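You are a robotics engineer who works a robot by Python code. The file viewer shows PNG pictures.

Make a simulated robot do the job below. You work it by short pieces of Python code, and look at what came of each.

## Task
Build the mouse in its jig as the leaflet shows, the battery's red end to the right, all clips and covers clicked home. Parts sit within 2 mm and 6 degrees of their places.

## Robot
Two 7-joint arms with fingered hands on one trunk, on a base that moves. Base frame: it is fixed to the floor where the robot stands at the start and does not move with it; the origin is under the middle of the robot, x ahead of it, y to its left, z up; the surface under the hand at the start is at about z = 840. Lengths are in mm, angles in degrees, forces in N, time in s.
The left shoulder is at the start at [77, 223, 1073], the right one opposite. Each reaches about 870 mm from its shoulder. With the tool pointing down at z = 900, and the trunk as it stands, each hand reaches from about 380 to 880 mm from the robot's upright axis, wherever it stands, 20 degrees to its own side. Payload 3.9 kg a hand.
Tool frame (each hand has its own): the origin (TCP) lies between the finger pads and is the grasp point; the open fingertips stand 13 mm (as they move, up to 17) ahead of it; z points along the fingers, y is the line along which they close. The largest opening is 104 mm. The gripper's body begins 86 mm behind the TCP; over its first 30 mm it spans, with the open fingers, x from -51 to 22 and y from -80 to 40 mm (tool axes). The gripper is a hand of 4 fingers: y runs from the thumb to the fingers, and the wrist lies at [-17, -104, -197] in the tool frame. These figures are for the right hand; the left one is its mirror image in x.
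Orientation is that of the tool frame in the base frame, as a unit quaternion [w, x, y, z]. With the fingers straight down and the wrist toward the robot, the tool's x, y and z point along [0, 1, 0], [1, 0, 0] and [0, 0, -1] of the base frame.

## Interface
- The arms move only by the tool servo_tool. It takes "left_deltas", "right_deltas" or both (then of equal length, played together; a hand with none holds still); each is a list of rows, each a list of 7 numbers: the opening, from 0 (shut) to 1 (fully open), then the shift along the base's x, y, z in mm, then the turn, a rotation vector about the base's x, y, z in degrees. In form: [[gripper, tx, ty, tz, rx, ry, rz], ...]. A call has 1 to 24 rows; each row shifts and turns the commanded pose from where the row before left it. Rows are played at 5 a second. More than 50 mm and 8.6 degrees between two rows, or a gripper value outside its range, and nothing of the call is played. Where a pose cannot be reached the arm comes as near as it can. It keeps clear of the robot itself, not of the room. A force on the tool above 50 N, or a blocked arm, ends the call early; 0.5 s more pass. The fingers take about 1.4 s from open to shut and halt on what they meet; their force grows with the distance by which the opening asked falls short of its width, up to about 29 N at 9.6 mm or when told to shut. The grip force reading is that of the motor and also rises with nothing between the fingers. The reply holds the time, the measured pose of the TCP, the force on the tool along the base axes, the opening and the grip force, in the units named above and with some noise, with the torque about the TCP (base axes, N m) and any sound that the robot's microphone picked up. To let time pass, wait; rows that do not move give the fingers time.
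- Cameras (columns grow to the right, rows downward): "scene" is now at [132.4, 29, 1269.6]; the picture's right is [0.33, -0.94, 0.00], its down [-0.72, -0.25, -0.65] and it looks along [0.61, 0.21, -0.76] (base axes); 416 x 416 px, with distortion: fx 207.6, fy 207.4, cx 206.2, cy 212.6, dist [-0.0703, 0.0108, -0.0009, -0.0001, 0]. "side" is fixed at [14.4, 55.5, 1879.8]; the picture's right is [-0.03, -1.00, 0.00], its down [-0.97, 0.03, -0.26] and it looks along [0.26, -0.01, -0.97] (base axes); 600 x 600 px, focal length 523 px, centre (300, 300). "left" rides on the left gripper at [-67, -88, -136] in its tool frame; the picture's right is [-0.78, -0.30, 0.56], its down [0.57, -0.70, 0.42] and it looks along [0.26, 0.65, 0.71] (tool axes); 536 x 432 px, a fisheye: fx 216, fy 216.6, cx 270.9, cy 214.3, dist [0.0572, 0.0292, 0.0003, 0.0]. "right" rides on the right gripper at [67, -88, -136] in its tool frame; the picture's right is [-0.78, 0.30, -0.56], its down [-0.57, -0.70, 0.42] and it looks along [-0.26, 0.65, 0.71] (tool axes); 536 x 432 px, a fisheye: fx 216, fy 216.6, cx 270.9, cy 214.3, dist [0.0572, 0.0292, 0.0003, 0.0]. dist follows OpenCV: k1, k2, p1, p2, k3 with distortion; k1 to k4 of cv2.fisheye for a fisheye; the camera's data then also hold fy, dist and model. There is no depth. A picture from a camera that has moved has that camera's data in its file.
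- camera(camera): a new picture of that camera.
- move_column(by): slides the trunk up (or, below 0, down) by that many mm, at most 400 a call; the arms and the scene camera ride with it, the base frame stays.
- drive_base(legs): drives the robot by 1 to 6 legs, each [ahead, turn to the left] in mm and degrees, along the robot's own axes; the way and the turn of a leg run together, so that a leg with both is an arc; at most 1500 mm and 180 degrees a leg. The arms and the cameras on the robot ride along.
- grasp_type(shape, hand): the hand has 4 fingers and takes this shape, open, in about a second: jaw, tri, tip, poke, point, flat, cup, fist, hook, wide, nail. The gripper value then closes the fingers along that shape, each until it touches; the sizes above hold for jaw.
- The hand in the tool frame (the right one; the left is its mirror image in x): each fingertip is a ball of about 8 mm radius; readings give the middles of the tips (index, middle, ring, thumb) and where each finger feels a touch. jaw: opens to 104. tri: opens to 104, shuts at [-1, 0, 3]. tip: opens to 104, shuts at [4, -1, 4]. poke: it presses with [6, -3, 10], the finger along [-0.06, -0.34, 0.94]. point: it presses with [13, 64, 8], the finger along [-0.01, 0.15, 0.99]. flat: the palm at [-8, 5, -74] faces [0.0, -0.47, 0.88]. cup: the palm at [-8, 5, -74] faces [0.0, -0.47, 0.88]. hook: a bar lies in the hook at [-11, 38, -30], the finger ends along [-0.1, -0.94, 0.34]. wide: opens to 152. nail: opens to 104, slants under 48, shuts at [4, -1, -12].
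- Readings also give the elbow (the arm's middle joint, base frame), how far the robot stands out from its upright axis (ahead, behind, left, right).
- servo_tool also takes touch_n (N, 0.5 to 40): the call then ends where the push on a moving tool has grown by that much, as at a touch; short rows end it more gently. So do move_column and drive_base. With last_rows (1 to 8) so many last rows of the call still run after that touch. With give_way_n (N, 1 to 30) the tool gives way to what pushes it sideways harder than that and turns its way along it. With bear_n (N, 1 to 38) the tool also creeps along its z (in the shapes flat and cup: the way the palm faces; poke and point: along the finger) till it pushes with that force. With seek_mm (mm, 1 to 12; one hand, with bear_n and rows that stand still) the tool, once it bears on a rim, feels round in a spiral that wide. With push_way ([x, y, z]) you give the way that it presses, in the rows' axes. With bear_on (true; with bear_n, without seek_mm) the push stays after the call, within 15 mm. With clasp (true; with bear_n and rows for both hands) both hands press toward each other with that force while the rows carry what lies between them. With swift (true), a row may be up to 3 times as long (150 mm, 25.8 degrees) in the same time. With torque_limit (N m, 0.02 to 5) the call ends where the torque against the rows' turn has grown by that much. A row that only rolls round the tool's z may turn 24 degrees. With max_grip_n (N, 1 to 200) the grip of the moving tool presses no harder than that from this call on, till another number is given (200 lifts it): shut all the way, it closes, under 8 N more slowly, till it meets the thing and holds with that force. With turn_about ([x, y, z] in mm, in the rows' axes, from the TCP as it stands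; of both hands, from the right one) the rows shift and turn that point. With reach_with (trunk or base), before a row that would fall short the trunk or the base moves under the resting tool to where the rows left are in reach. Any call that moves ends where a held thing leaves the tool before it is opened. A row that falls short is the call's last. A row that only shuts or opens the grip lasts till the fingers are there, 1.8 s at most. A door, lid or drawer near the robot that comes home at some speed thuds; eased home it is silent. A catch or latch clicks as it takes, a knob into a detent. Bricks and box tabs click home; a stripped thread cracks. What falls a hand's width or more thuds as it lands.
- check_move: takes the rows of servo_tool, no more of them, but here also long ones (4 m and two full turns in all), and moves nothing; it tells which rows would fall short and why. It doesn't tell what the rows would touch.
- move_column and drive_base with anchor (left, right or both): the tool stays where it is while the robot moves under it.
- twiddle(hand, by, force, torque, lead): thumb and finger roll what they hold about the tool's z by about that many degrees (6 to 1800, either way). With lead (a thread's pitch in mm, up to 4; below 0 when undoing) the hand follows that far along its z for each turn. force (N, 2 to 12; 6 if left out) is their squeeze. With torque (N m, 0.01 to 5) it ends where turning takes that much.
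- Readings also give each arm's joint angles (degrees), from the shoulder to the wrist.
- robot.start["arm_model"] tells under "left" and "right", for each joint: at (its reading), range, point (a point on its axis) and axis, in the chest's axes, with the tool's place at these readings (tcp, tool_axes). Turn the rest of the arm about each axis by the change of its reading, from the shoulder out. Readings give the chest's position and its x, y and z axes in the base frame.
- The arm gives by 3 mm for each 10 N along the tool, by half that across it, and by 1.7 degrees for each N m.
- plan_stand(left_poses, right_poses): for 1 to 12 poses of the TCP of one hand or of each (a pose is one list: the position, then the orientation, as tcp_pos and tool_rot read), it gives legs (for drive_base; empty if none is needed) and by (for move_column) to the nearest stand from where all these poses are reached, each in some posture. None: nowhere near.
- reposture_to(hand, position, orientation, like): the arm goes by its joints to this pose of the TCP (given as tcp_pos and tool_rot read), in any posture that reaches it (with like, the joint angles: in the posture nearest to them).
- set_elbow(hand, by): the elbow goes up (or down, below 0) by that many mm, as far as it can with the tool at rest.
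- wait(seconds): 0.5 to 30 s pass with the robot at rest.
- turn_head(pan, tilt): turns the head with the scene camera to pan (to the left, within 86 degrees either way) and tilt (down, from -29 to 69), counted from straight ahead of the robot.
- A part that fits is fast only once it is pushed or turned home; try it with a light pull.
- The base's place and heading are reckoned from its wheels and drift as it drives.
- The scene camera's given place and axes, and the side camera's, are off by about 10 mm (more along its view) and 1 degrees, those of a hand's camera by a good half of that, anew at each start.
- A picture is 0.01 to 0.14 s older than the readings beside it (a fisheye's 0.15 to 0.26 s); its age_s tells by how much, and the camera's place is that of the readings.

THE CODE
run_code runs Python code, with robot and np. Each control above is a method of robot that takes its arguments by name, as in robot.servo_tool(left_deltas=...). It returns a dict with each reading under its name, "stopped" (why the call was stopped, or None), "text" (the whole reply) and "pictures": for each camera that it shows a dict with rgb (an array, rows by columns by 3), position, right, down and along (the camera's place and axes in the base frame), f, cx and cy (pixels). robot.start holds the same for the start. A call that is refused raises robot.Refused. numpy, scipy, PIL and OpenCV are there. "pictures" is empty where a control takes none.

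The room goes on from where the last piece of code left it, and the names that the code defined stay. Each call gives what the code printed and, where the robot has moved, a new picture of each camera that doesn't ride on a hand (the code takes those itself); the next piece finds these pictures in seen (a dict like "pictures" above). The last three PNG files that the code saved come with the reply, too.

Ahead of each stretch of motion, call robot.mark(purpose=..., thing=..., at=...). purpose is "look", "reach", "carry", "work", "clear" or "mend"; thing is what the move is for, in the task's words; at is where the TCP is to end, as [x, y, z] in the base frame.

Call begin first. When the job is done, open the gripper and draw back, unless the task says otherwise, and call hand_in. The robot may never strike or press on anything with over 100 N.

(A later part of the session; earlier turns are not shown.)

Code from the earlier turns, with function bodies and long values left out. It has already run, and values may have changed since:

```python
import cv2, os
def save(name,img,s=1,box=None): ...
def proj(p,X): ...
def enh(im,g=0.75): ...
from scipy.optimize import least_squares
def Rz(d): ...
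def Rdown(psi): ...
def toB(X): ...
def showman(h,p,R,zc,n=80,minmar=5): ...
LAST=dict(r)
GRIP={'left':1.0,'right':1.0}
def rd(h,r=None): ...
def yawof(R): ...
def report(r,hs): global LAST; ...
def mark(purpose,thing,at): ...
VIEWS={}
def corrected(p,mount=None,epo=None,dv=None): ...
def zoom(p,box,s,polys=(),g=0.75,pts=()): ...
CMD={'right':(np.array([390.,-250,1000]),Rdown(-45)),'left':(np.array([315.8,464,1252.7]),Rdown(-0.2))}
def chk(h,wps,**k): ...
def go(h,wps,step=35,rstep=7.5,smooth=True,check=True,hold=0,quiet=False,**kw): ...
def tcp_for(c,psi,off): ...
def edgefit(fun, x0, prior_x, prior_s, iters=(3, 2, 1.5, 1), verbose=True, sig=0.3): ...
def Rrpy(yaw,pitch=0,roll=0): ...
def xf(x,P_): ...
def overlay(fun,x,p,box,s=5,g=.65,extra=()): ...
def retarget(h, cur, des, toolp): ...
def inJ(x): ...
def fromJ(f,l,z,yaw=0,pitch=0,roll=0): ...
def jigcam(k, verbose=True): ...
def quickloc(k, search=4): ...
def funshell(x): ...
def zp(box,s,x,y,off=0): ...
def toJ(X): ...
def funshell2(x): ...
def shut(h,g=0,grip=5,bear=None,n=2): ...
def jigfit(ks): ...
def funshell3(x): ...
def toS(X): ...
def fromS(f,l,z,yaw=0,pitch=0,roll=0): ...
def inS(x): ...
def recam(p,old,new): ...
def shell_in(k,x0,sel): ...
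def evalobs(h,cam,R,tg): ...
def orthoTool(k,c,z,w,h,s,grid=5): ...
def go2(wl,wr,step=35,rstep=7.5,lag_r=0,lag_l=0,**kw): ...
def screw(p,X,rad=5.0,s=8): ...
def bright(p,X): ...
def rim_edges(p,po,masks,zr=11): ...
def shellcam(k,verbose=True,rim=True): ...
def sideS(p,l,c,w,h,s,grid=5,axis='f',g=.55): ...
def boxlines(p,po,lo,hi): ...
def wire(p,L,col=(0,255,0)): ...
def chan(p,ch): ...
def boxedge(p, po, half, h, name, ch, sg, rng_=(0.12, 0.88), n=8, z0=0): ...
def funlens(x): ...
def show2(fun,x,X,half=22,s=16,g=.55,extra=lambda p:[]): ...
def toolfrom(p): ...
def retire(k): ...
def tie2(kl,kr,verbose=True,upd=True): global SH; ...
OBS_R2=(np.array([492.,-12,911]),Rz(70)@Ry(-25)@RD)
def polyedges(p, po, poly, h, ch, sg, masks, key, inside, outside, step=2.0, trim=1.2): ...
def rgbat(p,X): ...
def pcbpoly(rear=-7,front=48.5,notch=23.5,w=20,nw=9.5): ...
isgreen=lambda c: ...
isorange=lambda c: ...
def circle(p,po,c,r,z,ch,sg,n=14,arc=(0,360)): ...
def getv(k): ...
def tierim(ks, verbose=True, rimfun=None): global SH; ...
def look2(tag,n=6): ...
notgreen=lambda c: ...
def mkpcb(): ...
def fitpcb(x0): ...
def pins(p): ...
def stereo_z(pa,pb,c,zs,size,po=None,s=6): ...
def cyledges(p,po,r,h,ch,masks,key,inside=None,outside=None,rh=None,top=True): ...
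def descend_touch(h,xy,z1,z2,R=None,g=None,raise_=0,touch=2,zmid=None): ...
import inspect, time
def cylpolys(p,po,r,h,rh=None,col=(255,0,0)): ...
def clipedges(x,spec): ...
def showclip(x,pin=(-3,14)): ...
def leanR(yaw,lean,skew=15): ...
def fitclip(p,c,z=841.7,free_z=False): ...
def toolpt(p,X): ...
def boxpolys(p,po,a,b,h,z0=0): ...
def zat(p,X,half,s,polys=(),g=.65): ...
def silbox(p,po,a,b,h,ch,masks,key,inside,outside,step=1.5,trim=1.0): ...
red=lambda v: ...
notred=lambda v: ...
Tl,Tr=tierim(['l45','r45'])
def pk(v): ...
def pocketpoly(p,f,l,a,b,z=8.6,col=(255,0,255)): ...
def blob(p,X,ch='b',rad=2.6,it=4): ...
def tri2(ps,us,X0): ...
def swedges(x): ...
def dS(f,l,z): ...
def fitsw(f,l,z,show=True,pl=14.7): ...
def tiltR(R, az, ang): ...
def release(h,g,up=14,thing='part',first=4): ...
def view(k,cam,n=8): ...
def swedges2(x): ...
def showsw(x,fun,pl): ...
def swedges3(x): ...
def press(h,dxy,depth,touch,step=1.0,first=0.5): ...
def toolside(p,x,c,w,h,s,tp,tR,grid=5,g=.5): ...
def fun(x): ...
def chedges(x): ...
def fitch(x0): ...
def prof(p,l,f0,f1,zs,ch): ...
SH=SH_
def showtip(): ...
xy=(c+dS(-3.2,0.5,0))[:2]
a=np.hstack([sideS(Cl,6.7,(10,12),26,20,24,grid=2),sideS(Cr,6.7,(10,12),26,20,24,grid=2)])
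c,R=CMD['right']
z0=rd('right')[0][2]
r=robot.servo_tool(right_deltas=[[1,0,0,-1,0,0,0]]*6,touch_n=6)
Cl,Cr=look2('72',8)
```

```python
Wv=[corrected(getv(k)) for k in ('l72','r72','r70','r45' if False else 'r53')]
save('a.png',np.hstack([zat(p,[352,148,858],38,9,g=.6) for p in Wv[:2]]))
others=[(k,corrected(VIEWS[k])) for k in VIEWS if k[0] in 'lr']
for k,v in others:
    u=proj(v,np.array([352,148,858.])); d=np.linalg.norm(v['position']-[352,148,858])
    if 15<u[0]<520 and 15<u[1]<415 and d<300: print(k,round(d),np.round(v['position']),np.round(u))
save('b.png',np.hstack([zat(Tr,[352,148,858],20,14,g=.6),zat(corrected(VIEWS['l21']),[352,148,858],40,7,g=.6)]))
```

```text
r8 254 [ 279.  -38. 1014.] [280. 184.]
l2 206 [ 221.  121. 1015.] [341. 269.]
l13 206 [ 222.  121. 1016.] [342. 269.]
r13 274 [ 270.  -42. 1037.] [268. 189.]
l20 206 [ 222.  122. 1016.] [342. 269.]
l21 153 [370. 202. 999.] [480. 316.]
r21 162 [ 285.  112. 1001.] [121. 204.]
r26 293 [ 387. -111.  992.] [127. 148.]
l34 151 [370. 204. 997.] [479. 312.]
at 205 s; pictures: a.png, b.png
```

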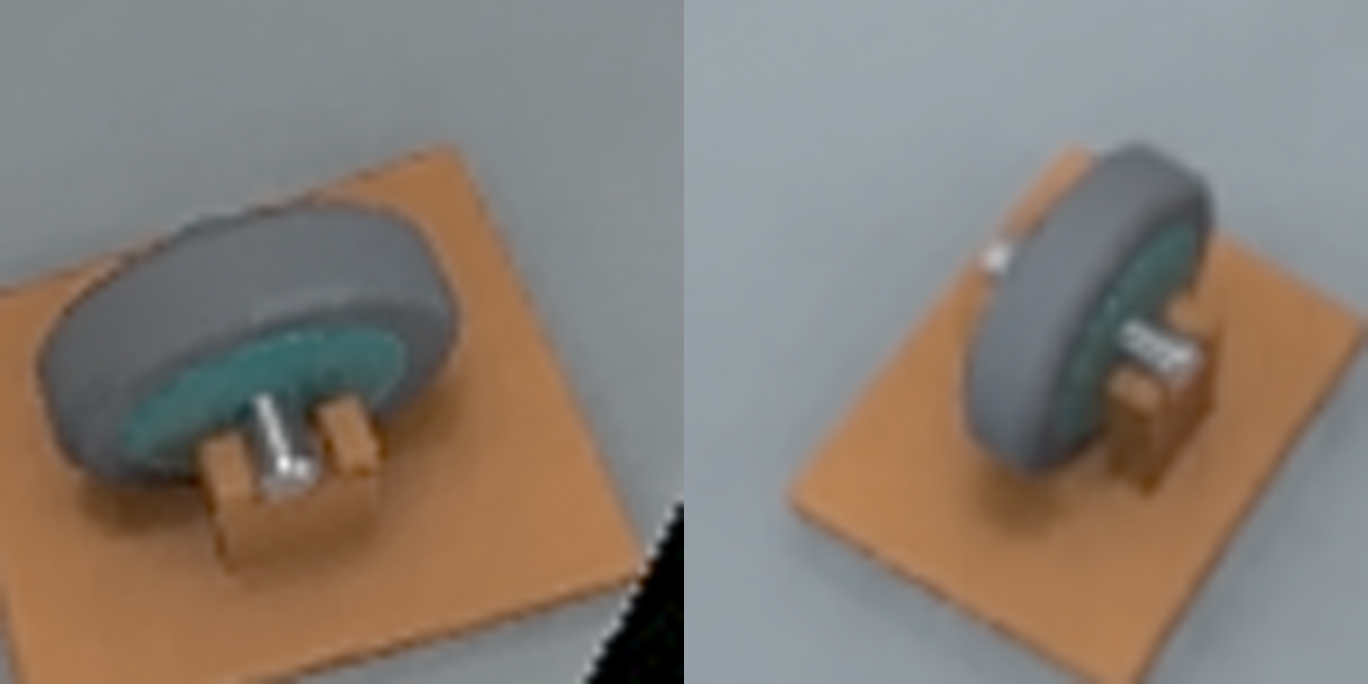

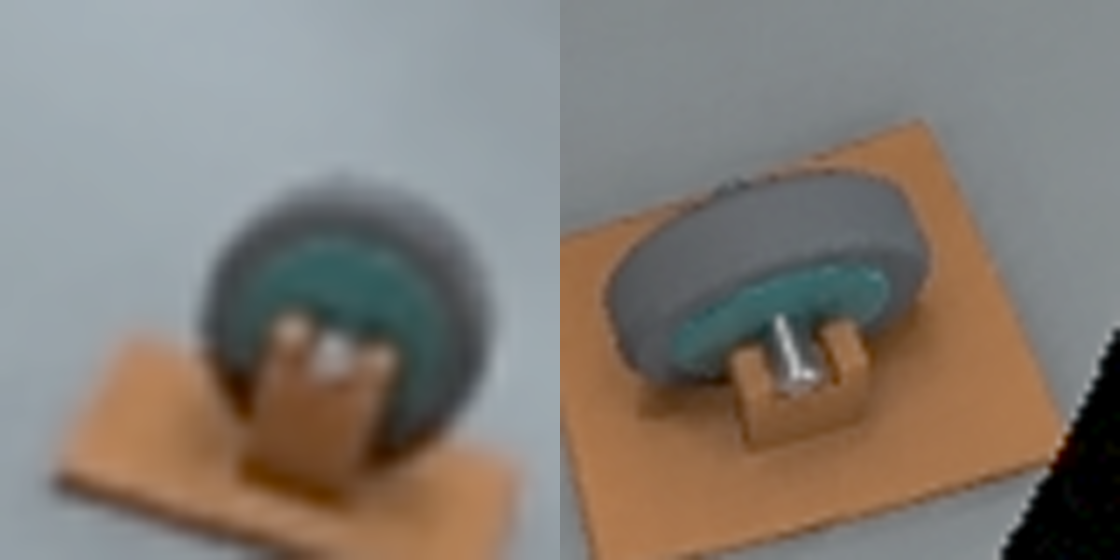

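```python
def cylsil(p,po,r,b,masks,key,ch='o',sg=1,keep=None,n=14):
    # silhouette of a cylinder centred on po, axis = local z
    cam=Rrpy(*po[3:6]).T@(p['position']-po[:3])
    if (key,'az') not in masks: masks[key,'az']=(np.degrees(np.arctan2(cam[1],cam[0])),np.sign(cam[2]))
    az,s=masks[key,'az']
    E=[circle(p,po,(0,0),r,s*b,ch,sg,n,(az+100,az+270)),circle(p,po,(0,0),r,-s*b,ch,sg,n,(az-80,az+90))]
    for s_ in (1,-1):
        a=np.radians(az+90*s_); o=np.array([np.cos(a),np.sin(a),0]); q=r*o+np.outer(np.linspace(-.5,.5,3)*b,[0,0,1]); E.append((p,xf(po,q),xf(po,q+o),xf(po,q+[0,0,1]),ch,sg))
    out=[]
    for j,e in enumerate(E):
        if (key,j) not in masks: masks[key,j]=np.ones(len(e[1]),bool) if keep is None else keep(p,e)
        m=masks[key,j]
        if m.sum(): out.append((p,e[1][m],e[2][m],e[3][m],ch,sg))
    return out
def hub(p,po,r,b,masks,key):
    cam=Rrpy(*po[3:6]).T@(p['position']-po[:3]); s=np.sign(cam[2]); e=circle(p,po,(0,0),r,s*b,'t',-1,28)
    if (key,'hub') not in masks:
        vi=rgbat(p,e[1]-(e[2]-e[1])*1.5); vo=rgbat(p,e[1]+(e[2]-e[1])*1.5)
        masks[key,'hub']=((vi[:,1]+vi[:,2])/2-vi[:,0]>8)&(vo[:,0]-vo[:,2]<6)
    m=masks[key,'hub']; return [(p,e[1][m],e[2][m],e[3][m],'t',-1)] if m.sum() else []
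def keepw(p,e):
    vi=rgbat(p,e[1]-(e[2]-e[1])*1.8); vo=rgbat(p,e[1]+(e[2]-e[1])*1.8)
    return (np.abs(vi[:,0]-vi[:,2])<14)&(vo.mean(1)>vi.mean(1)+5)
Wv=[corrected(getv('l72')),corrected(getv('r72')),Tr,corrected(VIEWS['r21']),corrected(VIEWS['l2'])]
Xc,_=tri2(Wv[:2],[np.array([proj(Wv[0],np.array([352,148,858.]))[i] for i in (0,1)]).round()+np.array([250/9-38,340/9-38]),proj(Wv[1],np.array([352,148,858.])).round()+np.array([(1090-684)/9-38,308/9-38])],np.array([352,148,858.])); print(Xc,_)
x=np.r_[Xc,1,0,13,3.4,9.3]
for rep in range(2):
    masks={}
    def fun(x):
        po=np.r_[x[:3],x[3],0,-90+x[4]]; out=[]
        for i,p in enumerate(Wv): out+=cylsil(p,po,x[5]-.2,x[6]-.3,masks,i,'y',1,keepw)+hub(p,po,x[7],x[6],masks,i)
        return out
    x=edgefit(fun,x,x,np.array([3,3,3,6,4,2,1,2]),iters=(3,2,1.5) if rep==0 else (1.5,1),verbose=rep==1)
xw=x.copy(); ims=[]
for p in Wv:
    c_=np.round(proj(p,xw[:3])).astype(int); h_=30 if p is Wv[0] else 20; box=np.array([c_[0]-h_,c_[1]-h_,c_[0]+h_,c_[1]+h_]); po=np.r_[x[:3],x[3],0,-90+x[4]]
    ims.append(overlay(fun,x,p,box,240//h_,.65,[(proj(p,xf(po,np.array([[0,0,-9],[0,0,9]]))),(255,0,0))]))
ims.append(ims[0]*0); save('a.png',np.vstack([np.hstack(ims[:3]),np.hstack(ims[3:])]))
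```

```text
[357.1460092  146.0438063  857.99375674] [-0.36 -0.13 -0.45  0.17]
x [357.74 146.23 857.39   1.1   -1.22  12.99   3.25   8.97] 
sd [0.06 0.09 0.13 0.39 0.61 0.08 0.06 0.1 ]
edges [(6, 7, 0.22), (14, 14, 0.31), (3, 3, 0.27), (3, 3, 0.68), (19, 19, 0.13), (2, 2, 0.44), (12, 12, 0.25), (3, 3, 0.15), (1, 1, 0.16), (13, 14, 0.05), (4, 4, 0.12), (14, 14, 0.24), (3, 3, 0.26), (3, 3, 0.23), (15, 15, 0.11), (2, 2, 0.19), (10, 10, 0.13), (3, 3, 0.4), (1, 1, 0.22), (0, 3, None), (5, 5, 0.25), (9, 9, 0.27), (3, 3, 0.02), (3, 3, 0.27), (2, 6, 0.25)]
at 205 s; pictures: a.png
```

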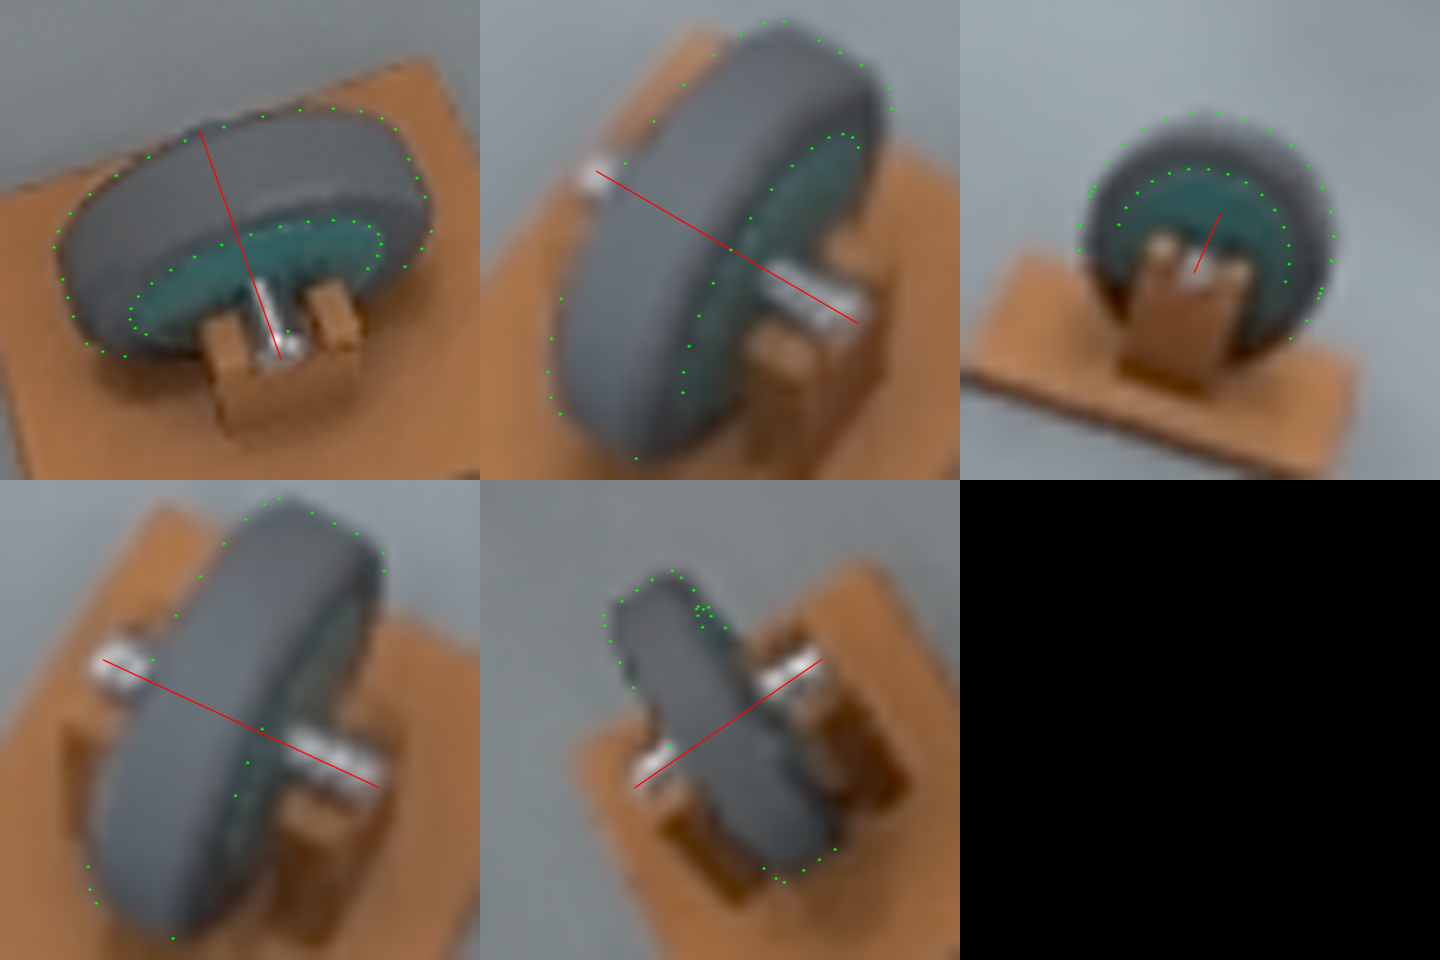

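```python
RW=Rdown(1.1-90+16)
offW=np.array([-4.3,-2.3,-5.5])
pW=tcp_for(xw[:3]+[0,0,3.8],RW,offW)-[0,0,.4]; print(pW)
cl=CMD['left'][0]; cr=CMD['right'][0]
print(CMD['left'][0],OBS_R2[0], OBS_R2[0]+OBS_R2[1]@[67,-88,-136])
wl=[(cl+[-40,45,5],None,0.25),(pW+[10,0,45],RW,0.17),(pW+[0,0,24],RW,0.17,20)]
wr=[(cr+[0,0,20],None,None,12),(cr+[20,-50,45],None),(OBS_R2[0],OBS_R2[1])]
chk('left',wl); chk('right',wr)
showman('left',pW,RW,1167)
pW2=tcp_for(xf(SH,[35,0,15.5+3.8]),RW,offW); print(pW2); showman('left',pW2,RW,1167)
```

```text
[362.5309718  145.29829205 855.28749048]
[492.  86. 911.] [492. -12. 911.] [ 382.10477037 -118.03976711  997.067452  ]
9 rows: every row is in reach
16 rows: every row is in reach
   mar  5 [ 126   28 -142  100 -129  -16 -109] elb [ 217  351 1353] minv 218 maxv 363
   mar 15 [ 107   50 -132  116   34   -1   62] elb [ 224  478 1287] minv 218 maxv 478
   mar 23 [ 103   52 -124  120   60   -9   35] elb [ 222  494 1273] minv 218 maxv 493
   mar 23 [ 77  59 -94 121  70 -31  13] elb [ 204  546 1179] minv 218 maxv 545
   mar 23 [ 56  55 -71 121  67 -46   5] elb [ 181  557 1100] minv 218 maxv 556
   mar 25 [ 36  42 -49 119  59 -65  -5] elb [ 141  530 1001] minv 218 maxv 530
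   mar 28 [ 20  16 -30 116  43 -87 -22] elb [ 82 430 910] minv 218 maxv 430
   mar 12 [  12  -11  -18  112   22 -101  -41] elb [ 40 306 897] minv 218 maxv 355
   mar 13 [ 107   49 -134  113   12    2   84] elb [ 225  478 1285] minv 218 maxv 478
   mar 12 [ 121   38 -131  115  152    0  -38] elb [ 222  404 1340] minv 218 maxv 404
   mar 18 [ 103   51 -129  106  -23    9  117] elb [ 225  488 1270] minv 218 maxv 488
   mar 30 [  95   54 -117  102  -51   16  140] elb [ 223  507 1242] minv 218 maxv 507
   mar 15 [ 67  56 -80  99 -85  38 157] elb [ 200  546 1139] minv 218 maxv 546
   mar 16 [ 48  49 -56  99 -99  54 156] elb [ 173  544 1059] minv 218 maxv 544
   mar 23 [  18    7  -11  101 -139   92  134] elb [ 75 397 902] minv 218 maxv 397
[384.39525349  35.41185427 862.91294274]
   mar 11 [ 128   11 -136   86 -138  -16  -85] elb [ 208  268 1335] minv 108 maxv 338
   mar 19 [ 111   30 -128  103   48   -1   65] elb [ 247  376 1290] minv 108 maxv 375
   mar 13 [ 122   20 -126  100  151   -2  -24] elb [ 227  315 1327] minv 108 maxv 354
   mar 24 [ 109   31 -123  105   66   -7   45] elb [ 250  387 1281] minv 108 maxv 386
   mar 38 [ 81  39 -92 106  70 -35  20] elb [ 251  455 1164] minv 108 maxv 455
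   mar 39 [ 58  32 -67 105  61 -55   8] elb [ 220  459 1055] minv 108 maxv 459
   mar 35 [ 36  12 -44 102  43 -78  -9] elb [152 392 948] minv 108 maxv 391
   mar  5 [ 22 -18 -25  96  17 -92 -33] elb [ 74 265 923] minv 108 maxv 344
   mar 17 [ 111   29 -130  100   24    3   88] elb [ 248  377 1287] minv 108 maxv 376
   mar 19 [ 108   31 -128   93  -11    8  120] elb [ 252  387 1272] minv 108 maxv 387
   mar 27 [ 102   33 -120   88  -38   14  142] elb [ 256  403 1251] minv 108 maxv 402
   mar 14 [  93   36 -106   85  -63   24  158] elb [ 258  426 1213] minv 108 maxv 425
   mar  7 [ 76  36 -83  84 -87  39 165] elb [ 249  451 1138] minv 108 maxv 450
   mar  9 [  57   29  -58   84 -107   57  163] elb [ 220  448 1048] minv 108 maxv 448
   mar 19 [  40   14  -34   85 -128   74  153] elb [170 403 966] minv 108 maxv 403
at 205 s; pictures: scene, side
```

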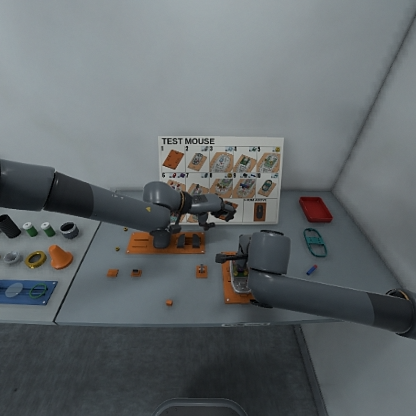

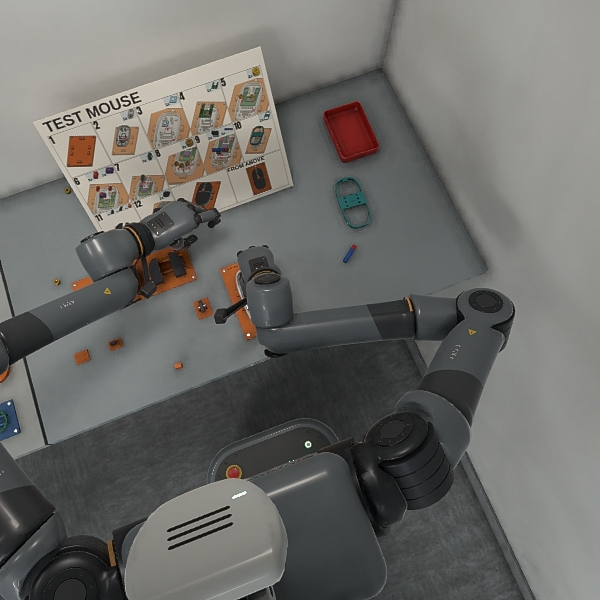

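```python
mark('clear','purple chip',cr+[0,0,20])
go('right',wr[:1],smooth=False)
mark('reach','wheel',pW+[0,0,24])
go2(wl,wr[1:],lag_l=2)
r=robot.wait(seconds=0.5); report(r,['left']); print(r['left_fingertips'][::3])
Pl=view('l73','left'); Pr=view('r73','right')
def wheelpolys(p,po,r=13,b=3.25):
    q=np.r_[po[:4],po[4],-90+po[5]]; return cylpolys(p,q,r,2*b)+[(proj(p,xf(q,np.array([[0,0,-9],[0,0,9]]))),(255,255,0))]
po=np.r_[xw[:4],0,0]
save('a.png',np.hstack([zat(p,xw[:3]+[0,0,8],35,10,wheelpolys(p,po),g=.6) for p in (Pl,Pr)])); save('b.png',np.hstack([enh(Pl['rgb'],.7),enh(Pr['rgb'],.7)]),1.4)
tp,tR=toolfrom(Pl); print(tp,yawof(tR))
```

```text
right t=206.1 p=[366.9  26.1 888.3] cam-p=[365.4  27.2 890.1] yaw -5.4 tilt [-0.    0.35] F=[0.3 0.1 0.4] M=[-0.02  0.01  0.  ] w=0.2 gf=0.0 q [ 36  60 -59 136  24 -86  83] elb [ 108 -299 1058] chest z 1167.1
  >> right joints allow a turn about the tool's z of: [80.0, -250.0]
   cmd [365.9  24.6 890.2] out [403.0, 513.0]
left t=209.3 p=[362.9 146.8 877.3] cam-p=[362.3 147.8 877.9] yaw -72.8 tilt [ 0.33 -0.16] F=[ 0.6 -0.2  0.3] M=[ 0.    0.   -0.02] w=17.8 gf=0.0 q [ 108   54 -125  122   68   -9   30] elb [ 213  491 1294] chest z 1167.5
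right t=209.3 p=[493.5 -11.8 911.2] cam-p=[492.9 -10.5 912.1] yaw 69.4 tilt [ 8.02 23.7 ] F=[-0.3 -0.4 -0.8] M=[-0.01 -0.02  0.  ] w=0.2 gf=0.1 q [ 42  64 -41  94 123 -47 -58] elb [ 118 -305 1096] chest z 1167.5
  >> left joints allow a turn about the tool's z of: [10.0, -150.0]
  >> right joints allow a turn about the tool's z of: [20.0, -140.0]
left t=209.8 p=[362.8 146.7 877.3] cam-p=[362.1 147.7 877.9] yaw -72.8 tilt [ 0.33 -0.16] F=[ 0.1 -0.3  0. ] M=[0.   0.   0.03] w=17.8 gf=0.0 q [ 108   54 -125  122   68   -9   30] elb [ 213  491 1294] chest z 1167.5
  >> left_mean force: [0.13, -0.16, 0.17]
  >> right_mean force: [-0.02, -0.11, -0.05]
[[-8.9, 16.5, -12.0], [-1.2, -17.8, -12.9]]
l73 dv [-0.86 -0.18  1.39  0.01  0.02  0.02] 18 ['sNL']
r73 dv [-0.95 -0.26  0.54 -0.02  0.01 -0.03] 37 ['sFR', 'tNR']
[361.23357657 147.57054788 879.23902246] -72.79836849390408
at 210 s; pictures: scene, side, a.png, b.png
```

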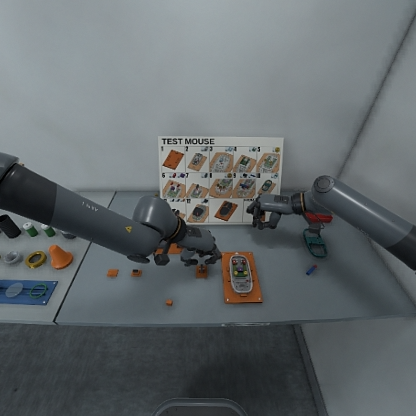

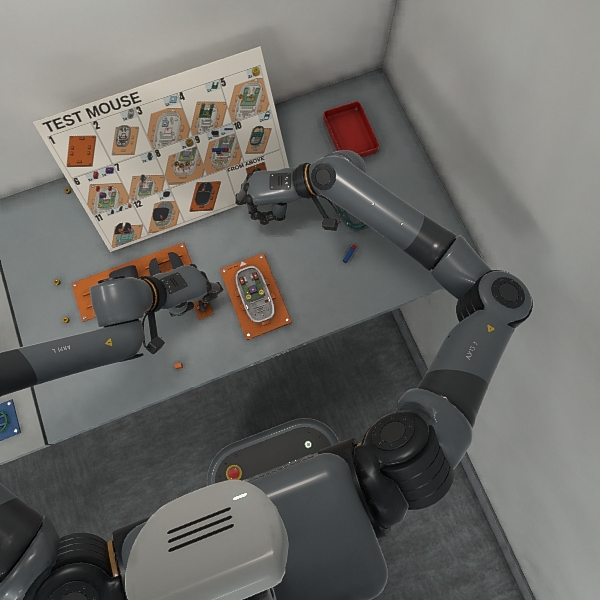

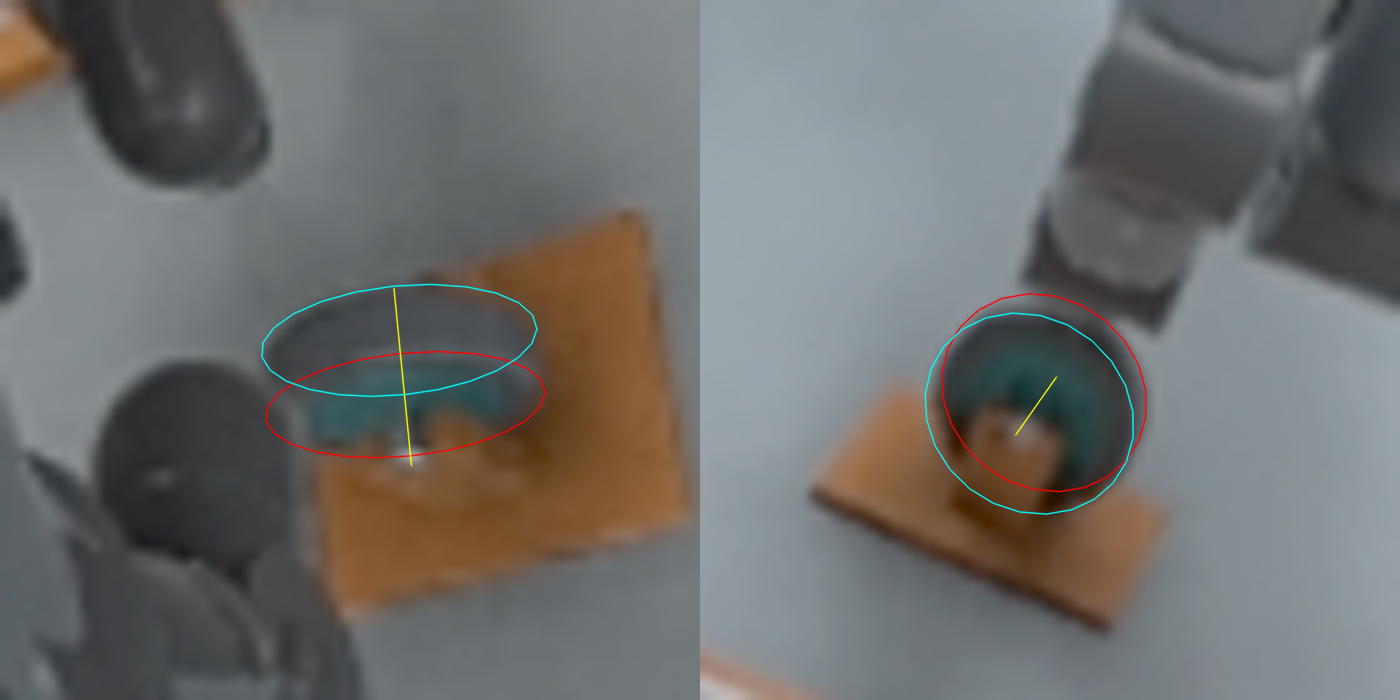

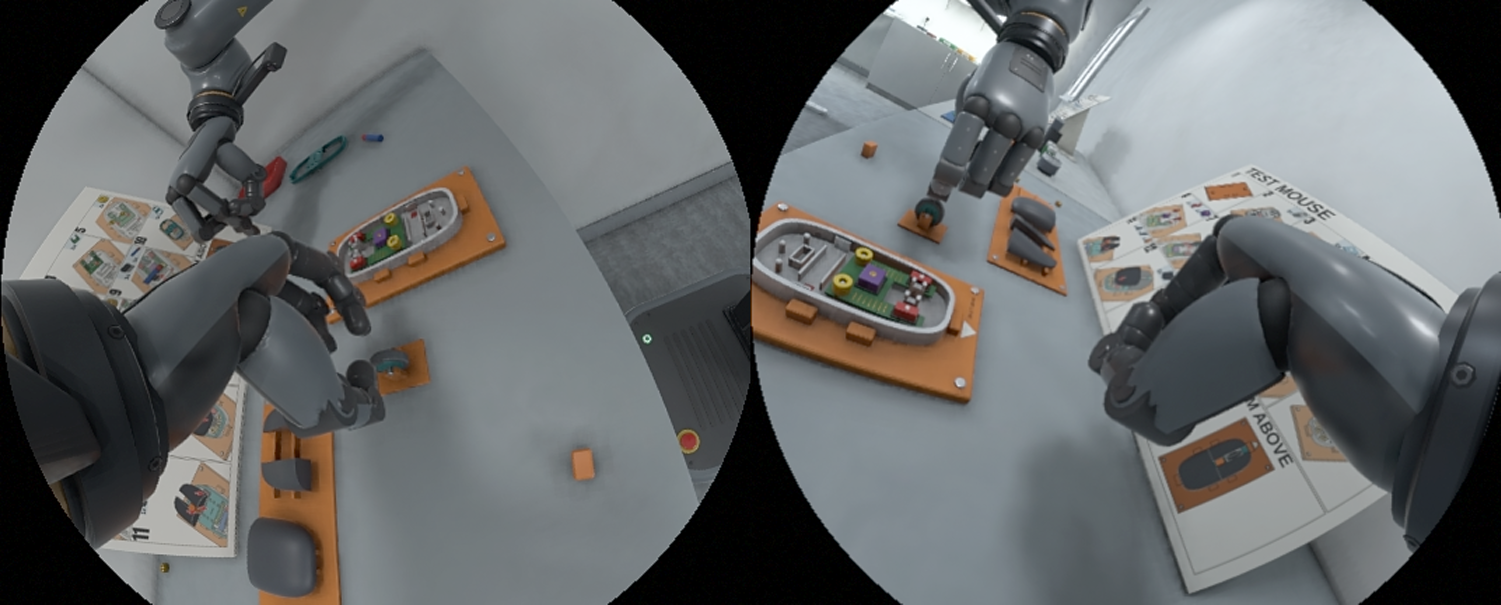

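```python
want=tcp_for(xw[:3]+[0,0,4.0],tR,offW); d=want-tp; print(d)
tgt=CMD['left'][0]+d*[.8,.7,1]
mark('reach','wheel',tgt)
r=go('left',[(tgt+[0,0,12],None,None,6),(tgt,None,None,4)],smooth=False,hold=2,touch_n=1.5)
Pl=view('l74','left'); Pr=view('r74','right'); tp,tR=toolfrom(Pl)
print('wheel in tool',np.round(tR.T@(xw[:3]-tp),2),r['left_fingertips'][::3])
save('a.png',np.hstack([zat(p,xw[:3]+[0,0,5],30,11,wheelpolys(p,po),g=.6) for p in (Pl,Pr)]))
```

```text
[  1.32855237  -2.27833553 -23.32322158]
left t=211.4 p=[361.9 145.4 855.6] cam-p=[361.4 147.  855.8] yaw -72.8 tilt [ 0.33 -0.04] F=[-0.6  0.4  0.3] M=[ 0.    0.01 -0.03] w=17.8 gf=0.2 q [ 101   54 -122  120   62  -11   32] elb [ 217  499 1265] chest z 1167.5
  >> left_mean force: [0.5, -0.05, -0.13]
  >> right_mean force: [-0.3, -0.16, -0.25]
  >> left joints allow a turn about the tool's z of: [0.0, -150.0]
   cmd [363.6 143.7 856. ] out [429.0, 528.0]
l74 dv [-0.64 -1.1   1.14 -0.04 -0.01 -0.01] 19 ['sNL']
r74 dv [-0.8  -0.13  0.43 -0.03  0.02 -0.04] 37 ['sFR', 'tNR']
wheel in tool [-2.75 -1.29 -0.43] [[-8.9, 16.5, -12.0], [-1.2, -17.8, -12.9]]
at 211 s; pictures: scene, side, a.png
```

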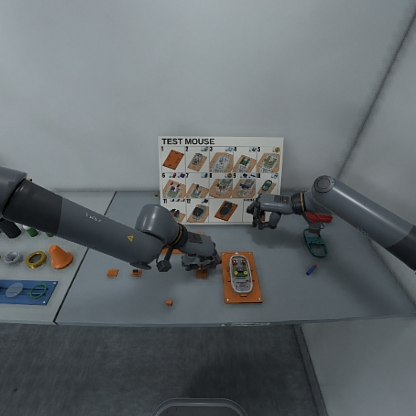

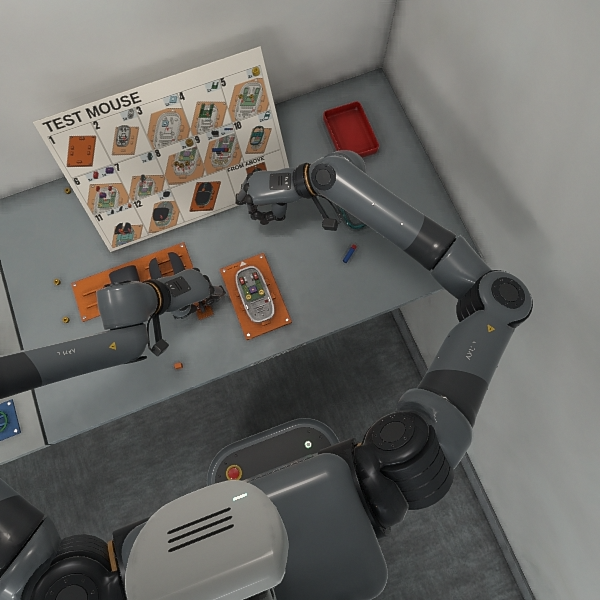

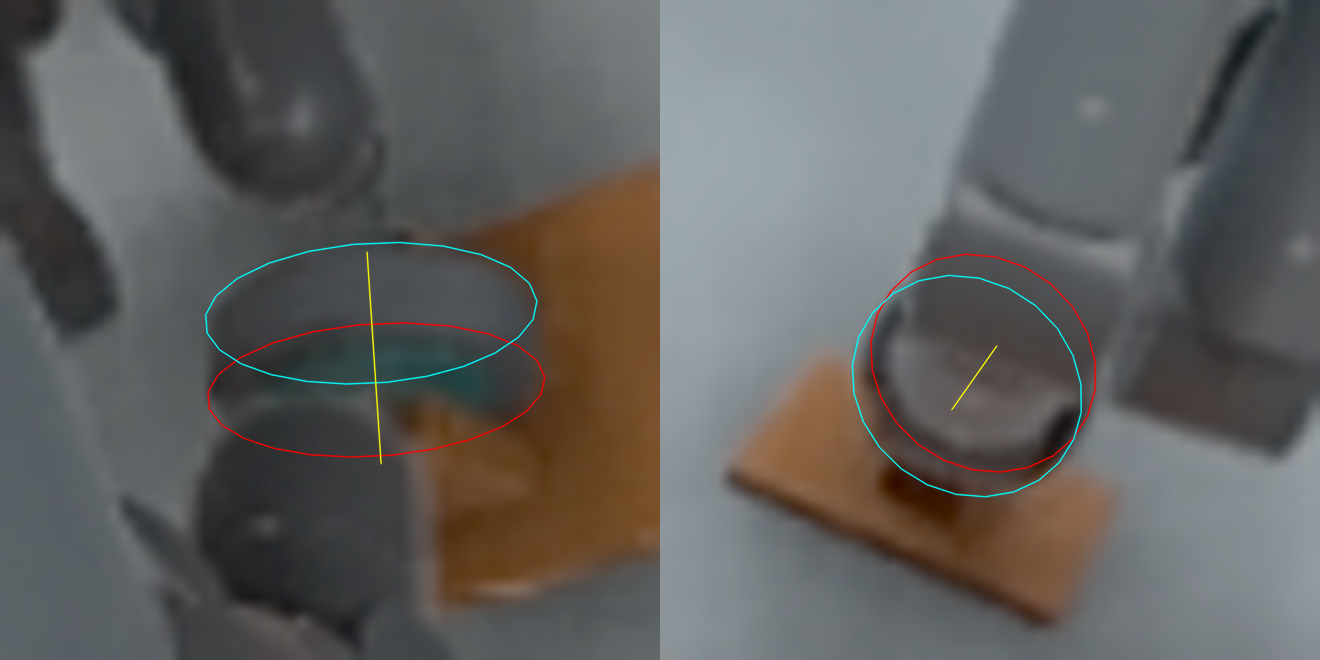

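```python
dl=tR@np.array([1.7,0.9,1.2])
r=robot.servo_tool(left_deltas=[[0.17,*[float(a) for a in toB(dl)],0,0,0],[0,0,0,0,0,0,0],[0,0,0,0,0,0,0]],max_grip_n=6); GRIP['left']=0; report(r,['left'])
CMD['left']=(CMD['left'][0]+dl,CMD['left'][1]); print(r['left_fingertips'][::3])
time.sleep(.3)
Pl=view('l75','left'); Pr=view('r75','right'); tp,tR=toolfrom(Pl)
print('wheel in tool',np.round(tR.T@(xw[:3]-tp),2))
save('a.png',np.hstack([zat(p,xw[:3]+[0,0,5],30,11,wheelpolys(p,po),g=.6) for p in (Pl,Pr)]))
```

```text
left t=212.9 p=[363.6 146.3 855.4] cam-p=[364.2 145.9 854.7] yaw -72.8 tilt [ 0.35 -0.07] F=[0.4 0.1 0.6] M=[0. 0. 0.] w=4.8 gf=5.8 q [ 101   54 -122  120   62  -11   32] elb [ 218  500 1266] chest z 1167.5
  >> left_mean force: [-0.15, 0.48, 0.45]
  >> left_touch: [[-5.5, 4.5, -10.9], -, -, [-2.9, -2.6, -12.0]]
  >> right_mean force: [0.22, -0.19, 0.24]
  >> left joints allow a turn about the tool's z of: [0.0, -150.0]
[[-8.7, 10.0, -11.8], [-0.8, -9.2, -13.3]]
l75 dv [-1.21  0.31  1.33 -0.05  0.03  0.07] 19 ['sNL']
r75 dv [-1.02 -0.15  0.63 -0.03  0.01 -0.03] 37 ['sFR', 'tNR']
wheel in tool [-5.03 -1.57 -1.35]
at 213 s; pictures: scene, side, a.png
```

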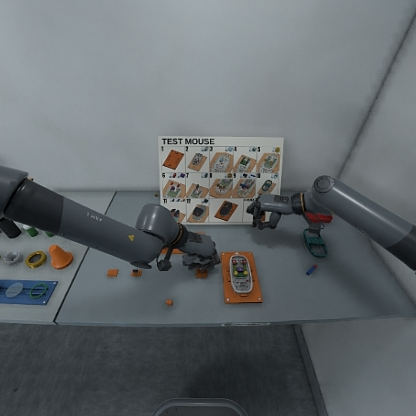

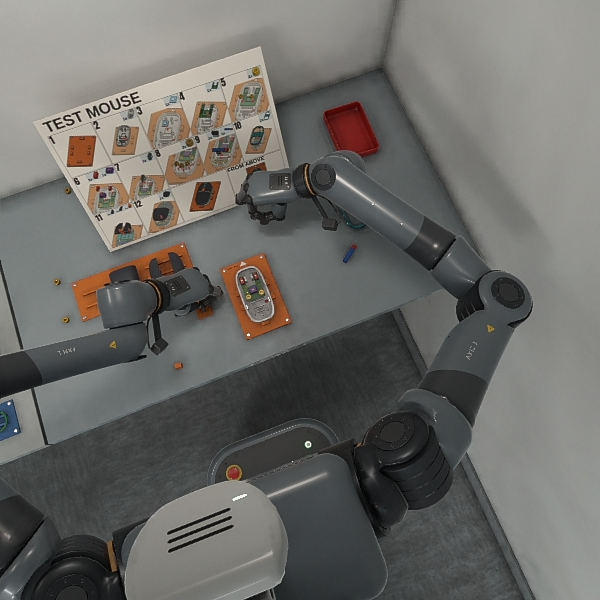

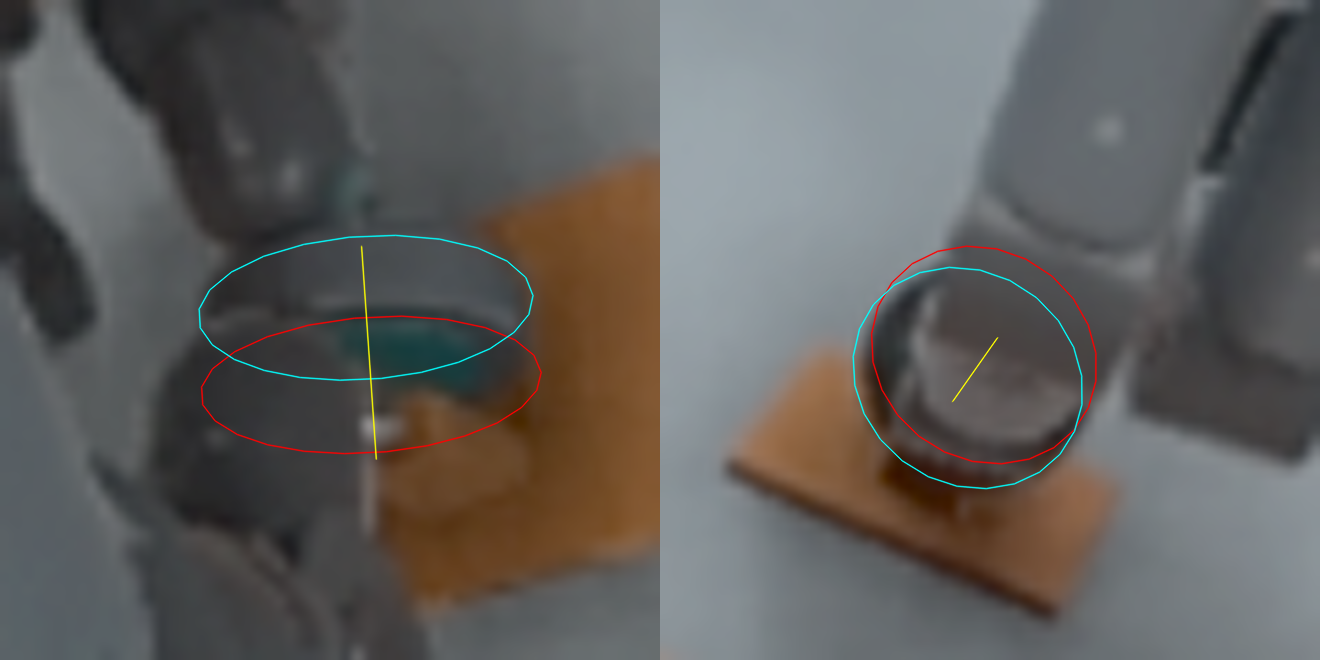

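```python
RW2=Rz(SH[3]-1.1)@CMD['left'][1]
offW2=np.array([-5.0,0.0,-1.35])
pP=tcp_for(xf(SH,[35,0,15.5+17]),RW2,offW2)+[1.0,-1.0,0]; print(pP)
c=CMD['left'][0]
wps=[(c+[0,0,18],None,None,7),(c+[3,-20,38],None),(pP+[0,15,16],RW2),(pP,RW2,None,10)]
assert chk('left',wps)
mark('carry','wheel',pP)
go('left',wps,hold=3)
Cl,Cr=look2('76',10)
tp,tR=toolfrom(Cl); pc=toS(tp+tR@offW2); print(pc)
po=fromS(*pc)
save('a.png',np.vstack([np.hstack([zat(p,po[:3]-[0,0,4],28,10,g=.5),zat(p,po[:3]-[0,0,4],28,10,wheelpolys(p,po),g=.5)]) for p in (Cl,Cr)]))
```

```text
[385.40256486  36.7678536  880.26294274]
11 rows: every row is in reach
left t=215.8 p=[385.1  39.4 880.9] cam-p=[385.8  38.2 882.1] yaw -73.3 tilt [ 0.2  -0.11] F=[ 0.3  0.9 -0.4] M=[ 0.05 -0.05  0.02] w=3.7 gf=5.8 q [ 106   36 -116  108   78  -14   30] elb [ 248  408 1277] chest z 1167.6
  >> left_mean force: [-0.07, 0.0, -0.25]
  >> left_touch: [[-4.5, 4.2, -10.1], -, -, [-2.4, -3.1, -10.6]]
  >> right_mean force: [0.09, -0.21, 0.05]
  >> left joints allow a turn about the tool's z of: [0.0, 0.0]
   cmd [385.4  36.8 880.3] out [328.0, 528.0]
l76 dv [-2.06  0.27  0.16  0.02  0.   -0.04] 15 ['batt', 'sFL', 'sNL', 'sNR', 'tNR']
r76 dv [-0.69 -0.16  0.37 -0.03  0.01 -0.02] 36 ['sFR']
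tie [[0.26, -0.14, -0.5], [-0.04, -1.5, 0.25]] [55, 66, 121, 40, 63, 131] shell [-0.22  0.46  0.84 -0.72]
[34.6   0.53 33.99]
at 216 s; pictures: scene, side, a.png
```

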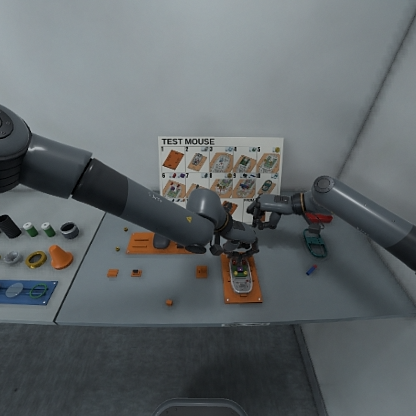

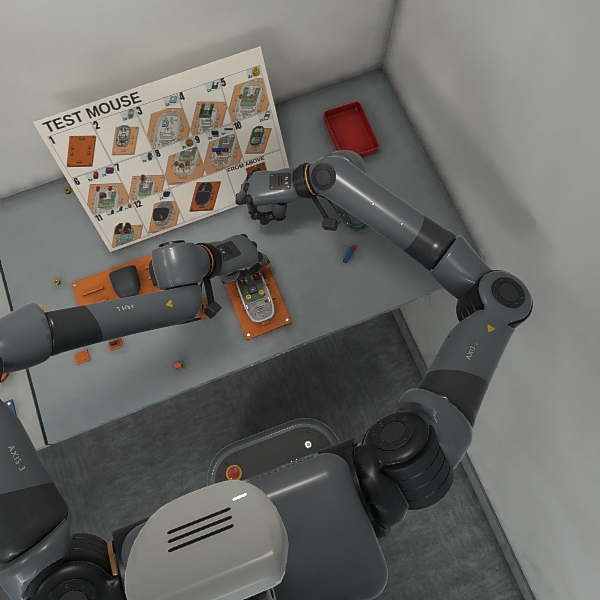

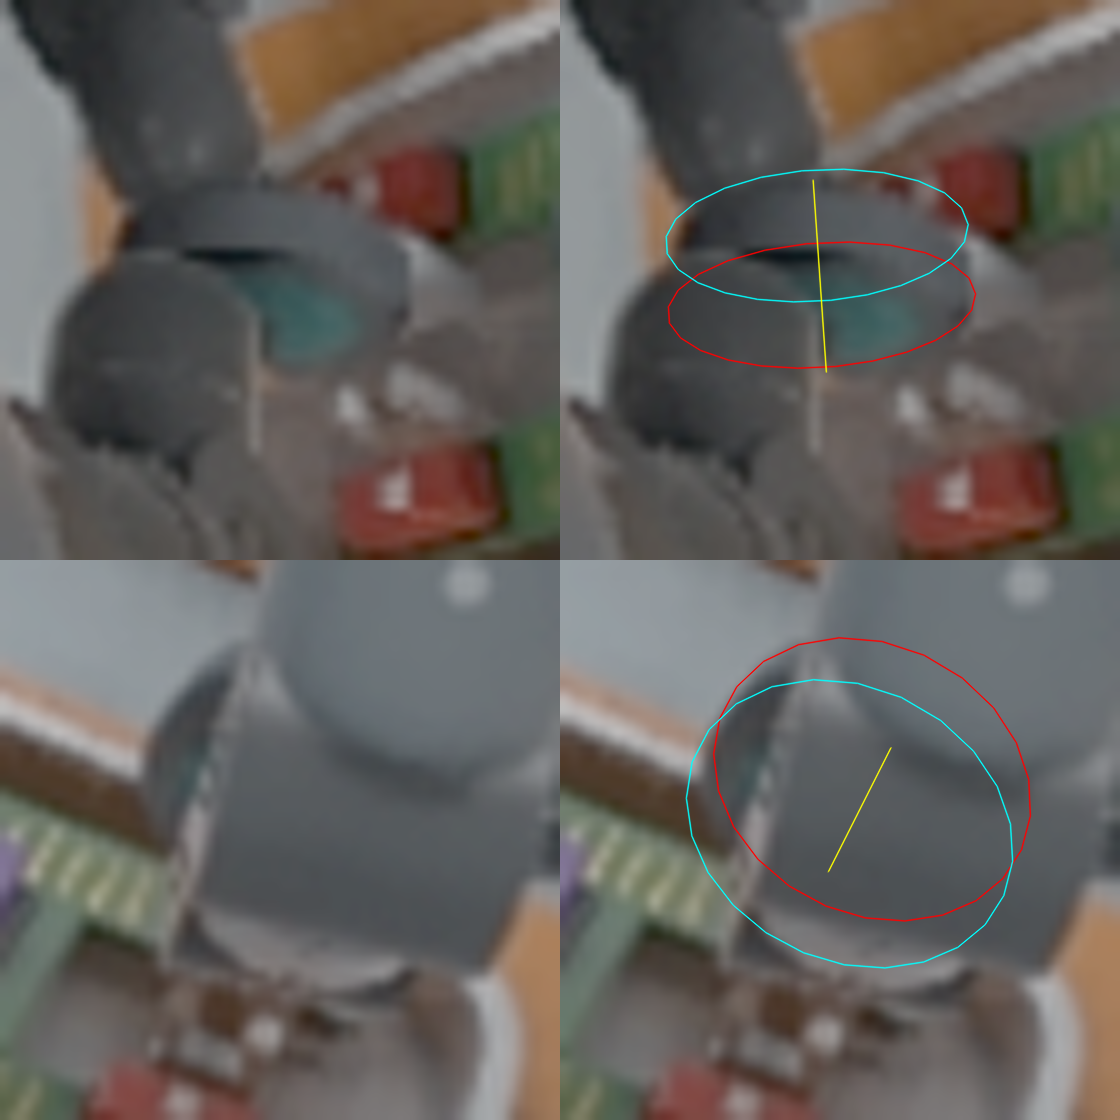

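```python
def wpose(x): return np.r_[xf(SH,x[:3]),SH[3]+x[3],0,-90+x[4]]
# hand-picked outline points (zoomed picture -> pixels)
def unz(p,X,half,s,pts,off=(0,0)):
    c_=np.round(proj(p,X)).astype(int); return (np.array(pts,float)-off+.5)/s-.5+c_-half
X0=fromS(*pc)[:3]-[0,0,4]
save('b.png',np.hstack([zat(Cl,X0,22,16,g=.45),zat(Cr,X0,22,16,g=.45)]))
silL=unz(Cl,X0,28,10,[(122,228),(160,190),(220,178),(280,186),(340,205),(385,228),(408,270),(408,310),(385,350),(340,375)])
hubL=unz(Cl,X0,28,10,[(290,273),(330,288),(358,318),(345,352),(310,364),(275,358)])
silR=unz(Cr,X0,28,10,[(240,645),(195,675),(160,720),(143,770),(150,820),(168,855)],(0,560))
hubR=unz(Cr,X0,28,10,[(190,745),(172,775),(178,805)],(0,560))
from scipy.spatial import ConvexHull
def dist_poly(P_,q):
    a=P_; b=np.roll(P_,-1,0); ab=b-a; out=[]
    for u in q:
        t=np.clip(((u-a)*ab).sum(1)/((ab**2).sum(1)+1e-9),0,1); d=np.linalg.norm(a+t[:,None]*ab-u,axis=1).min()
        out.append(d*(1 if cv2.pointPolygonTest(P_.astype(np.float32),(float(u[0]),float(u[1])),False)<0 else -1))
    return np.array(out)
aa=np.radians(np.arange(0,360,4)); ring=np.c_[np.cos(aa),np.sin(aa),0*aa]
def wsil(p,po):
    u=proj(p,xf(po,np.vstack([ring*12.9+[0,0,2.6],ring*12.9-[0,0,2.6],ring*12.3+[0,0,3.25],ring*12.3-[0,0,3.25]]))); return u[ConvexHull(u).vertices]
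def res(x):
    po=wpose(x)
    return np.r_[dist_poly(wsil(Cl,po),silL)/.5,dist_poly(proj(Cl,xf(po,ring*9+[0,0,3.25])),hubL)/.5,dist_poly(wsil(Cr,po),silR)/.5,dist_poly(proj(Cr,xf(po,ring*9-[0,0,3.25])),hubR)/.8]
s=least_squares(res,np.r_[pc,0,15],diff_step=1e-3,x_scale=[1,1,1,4,4]); x=s.x; print(np.round(x,2),np.round(np.sqrt(np.diag(np.linalg.pinv(s.jac.T@s.jac))),2),np.round(s.fun,1))
def showw(x):
    po=wpose(x); ims=[]
    for p,sg in ((Cl,1),(Cr,-1)):
        S_=wsil(p,po); ims.append(zat(p,po[:3],24,15,[(np.vstack([S_,S_[:1]]),(255,0,0)),(proj(p,xf(po,ring*9+[0,0,sg*3.25])),(0,255,255)),(proj(p,xf(po,np.array([[0,0,-9],[0,0,9]]))),(255,255,0))],g=.45))
    save('a.png',np.hstack(ims))
showw(x); xwh=x.copy()
for t in LAST['left_touch']:
    print(t)
```

```text
[34.72  1.28 33.82 -8.94  7.39] [0.15 0.21 0.25 1.81 1.14] [-1.3 -0.2  0.1 -0.5 -1.  -0.5 -1.2 -0.3 -1.1  0.3  1.   1.   0.1  0.4  0.8 -0.7  0.3 -0.1 -0.9 -0.4  0.1 -0.1  0.9  1.3  0.5]
[-4.5, 4.2, -10.1]
None
None
[-2.4, -3.1, -10.6]
at 216 s; pictures: b.png, a.png
```

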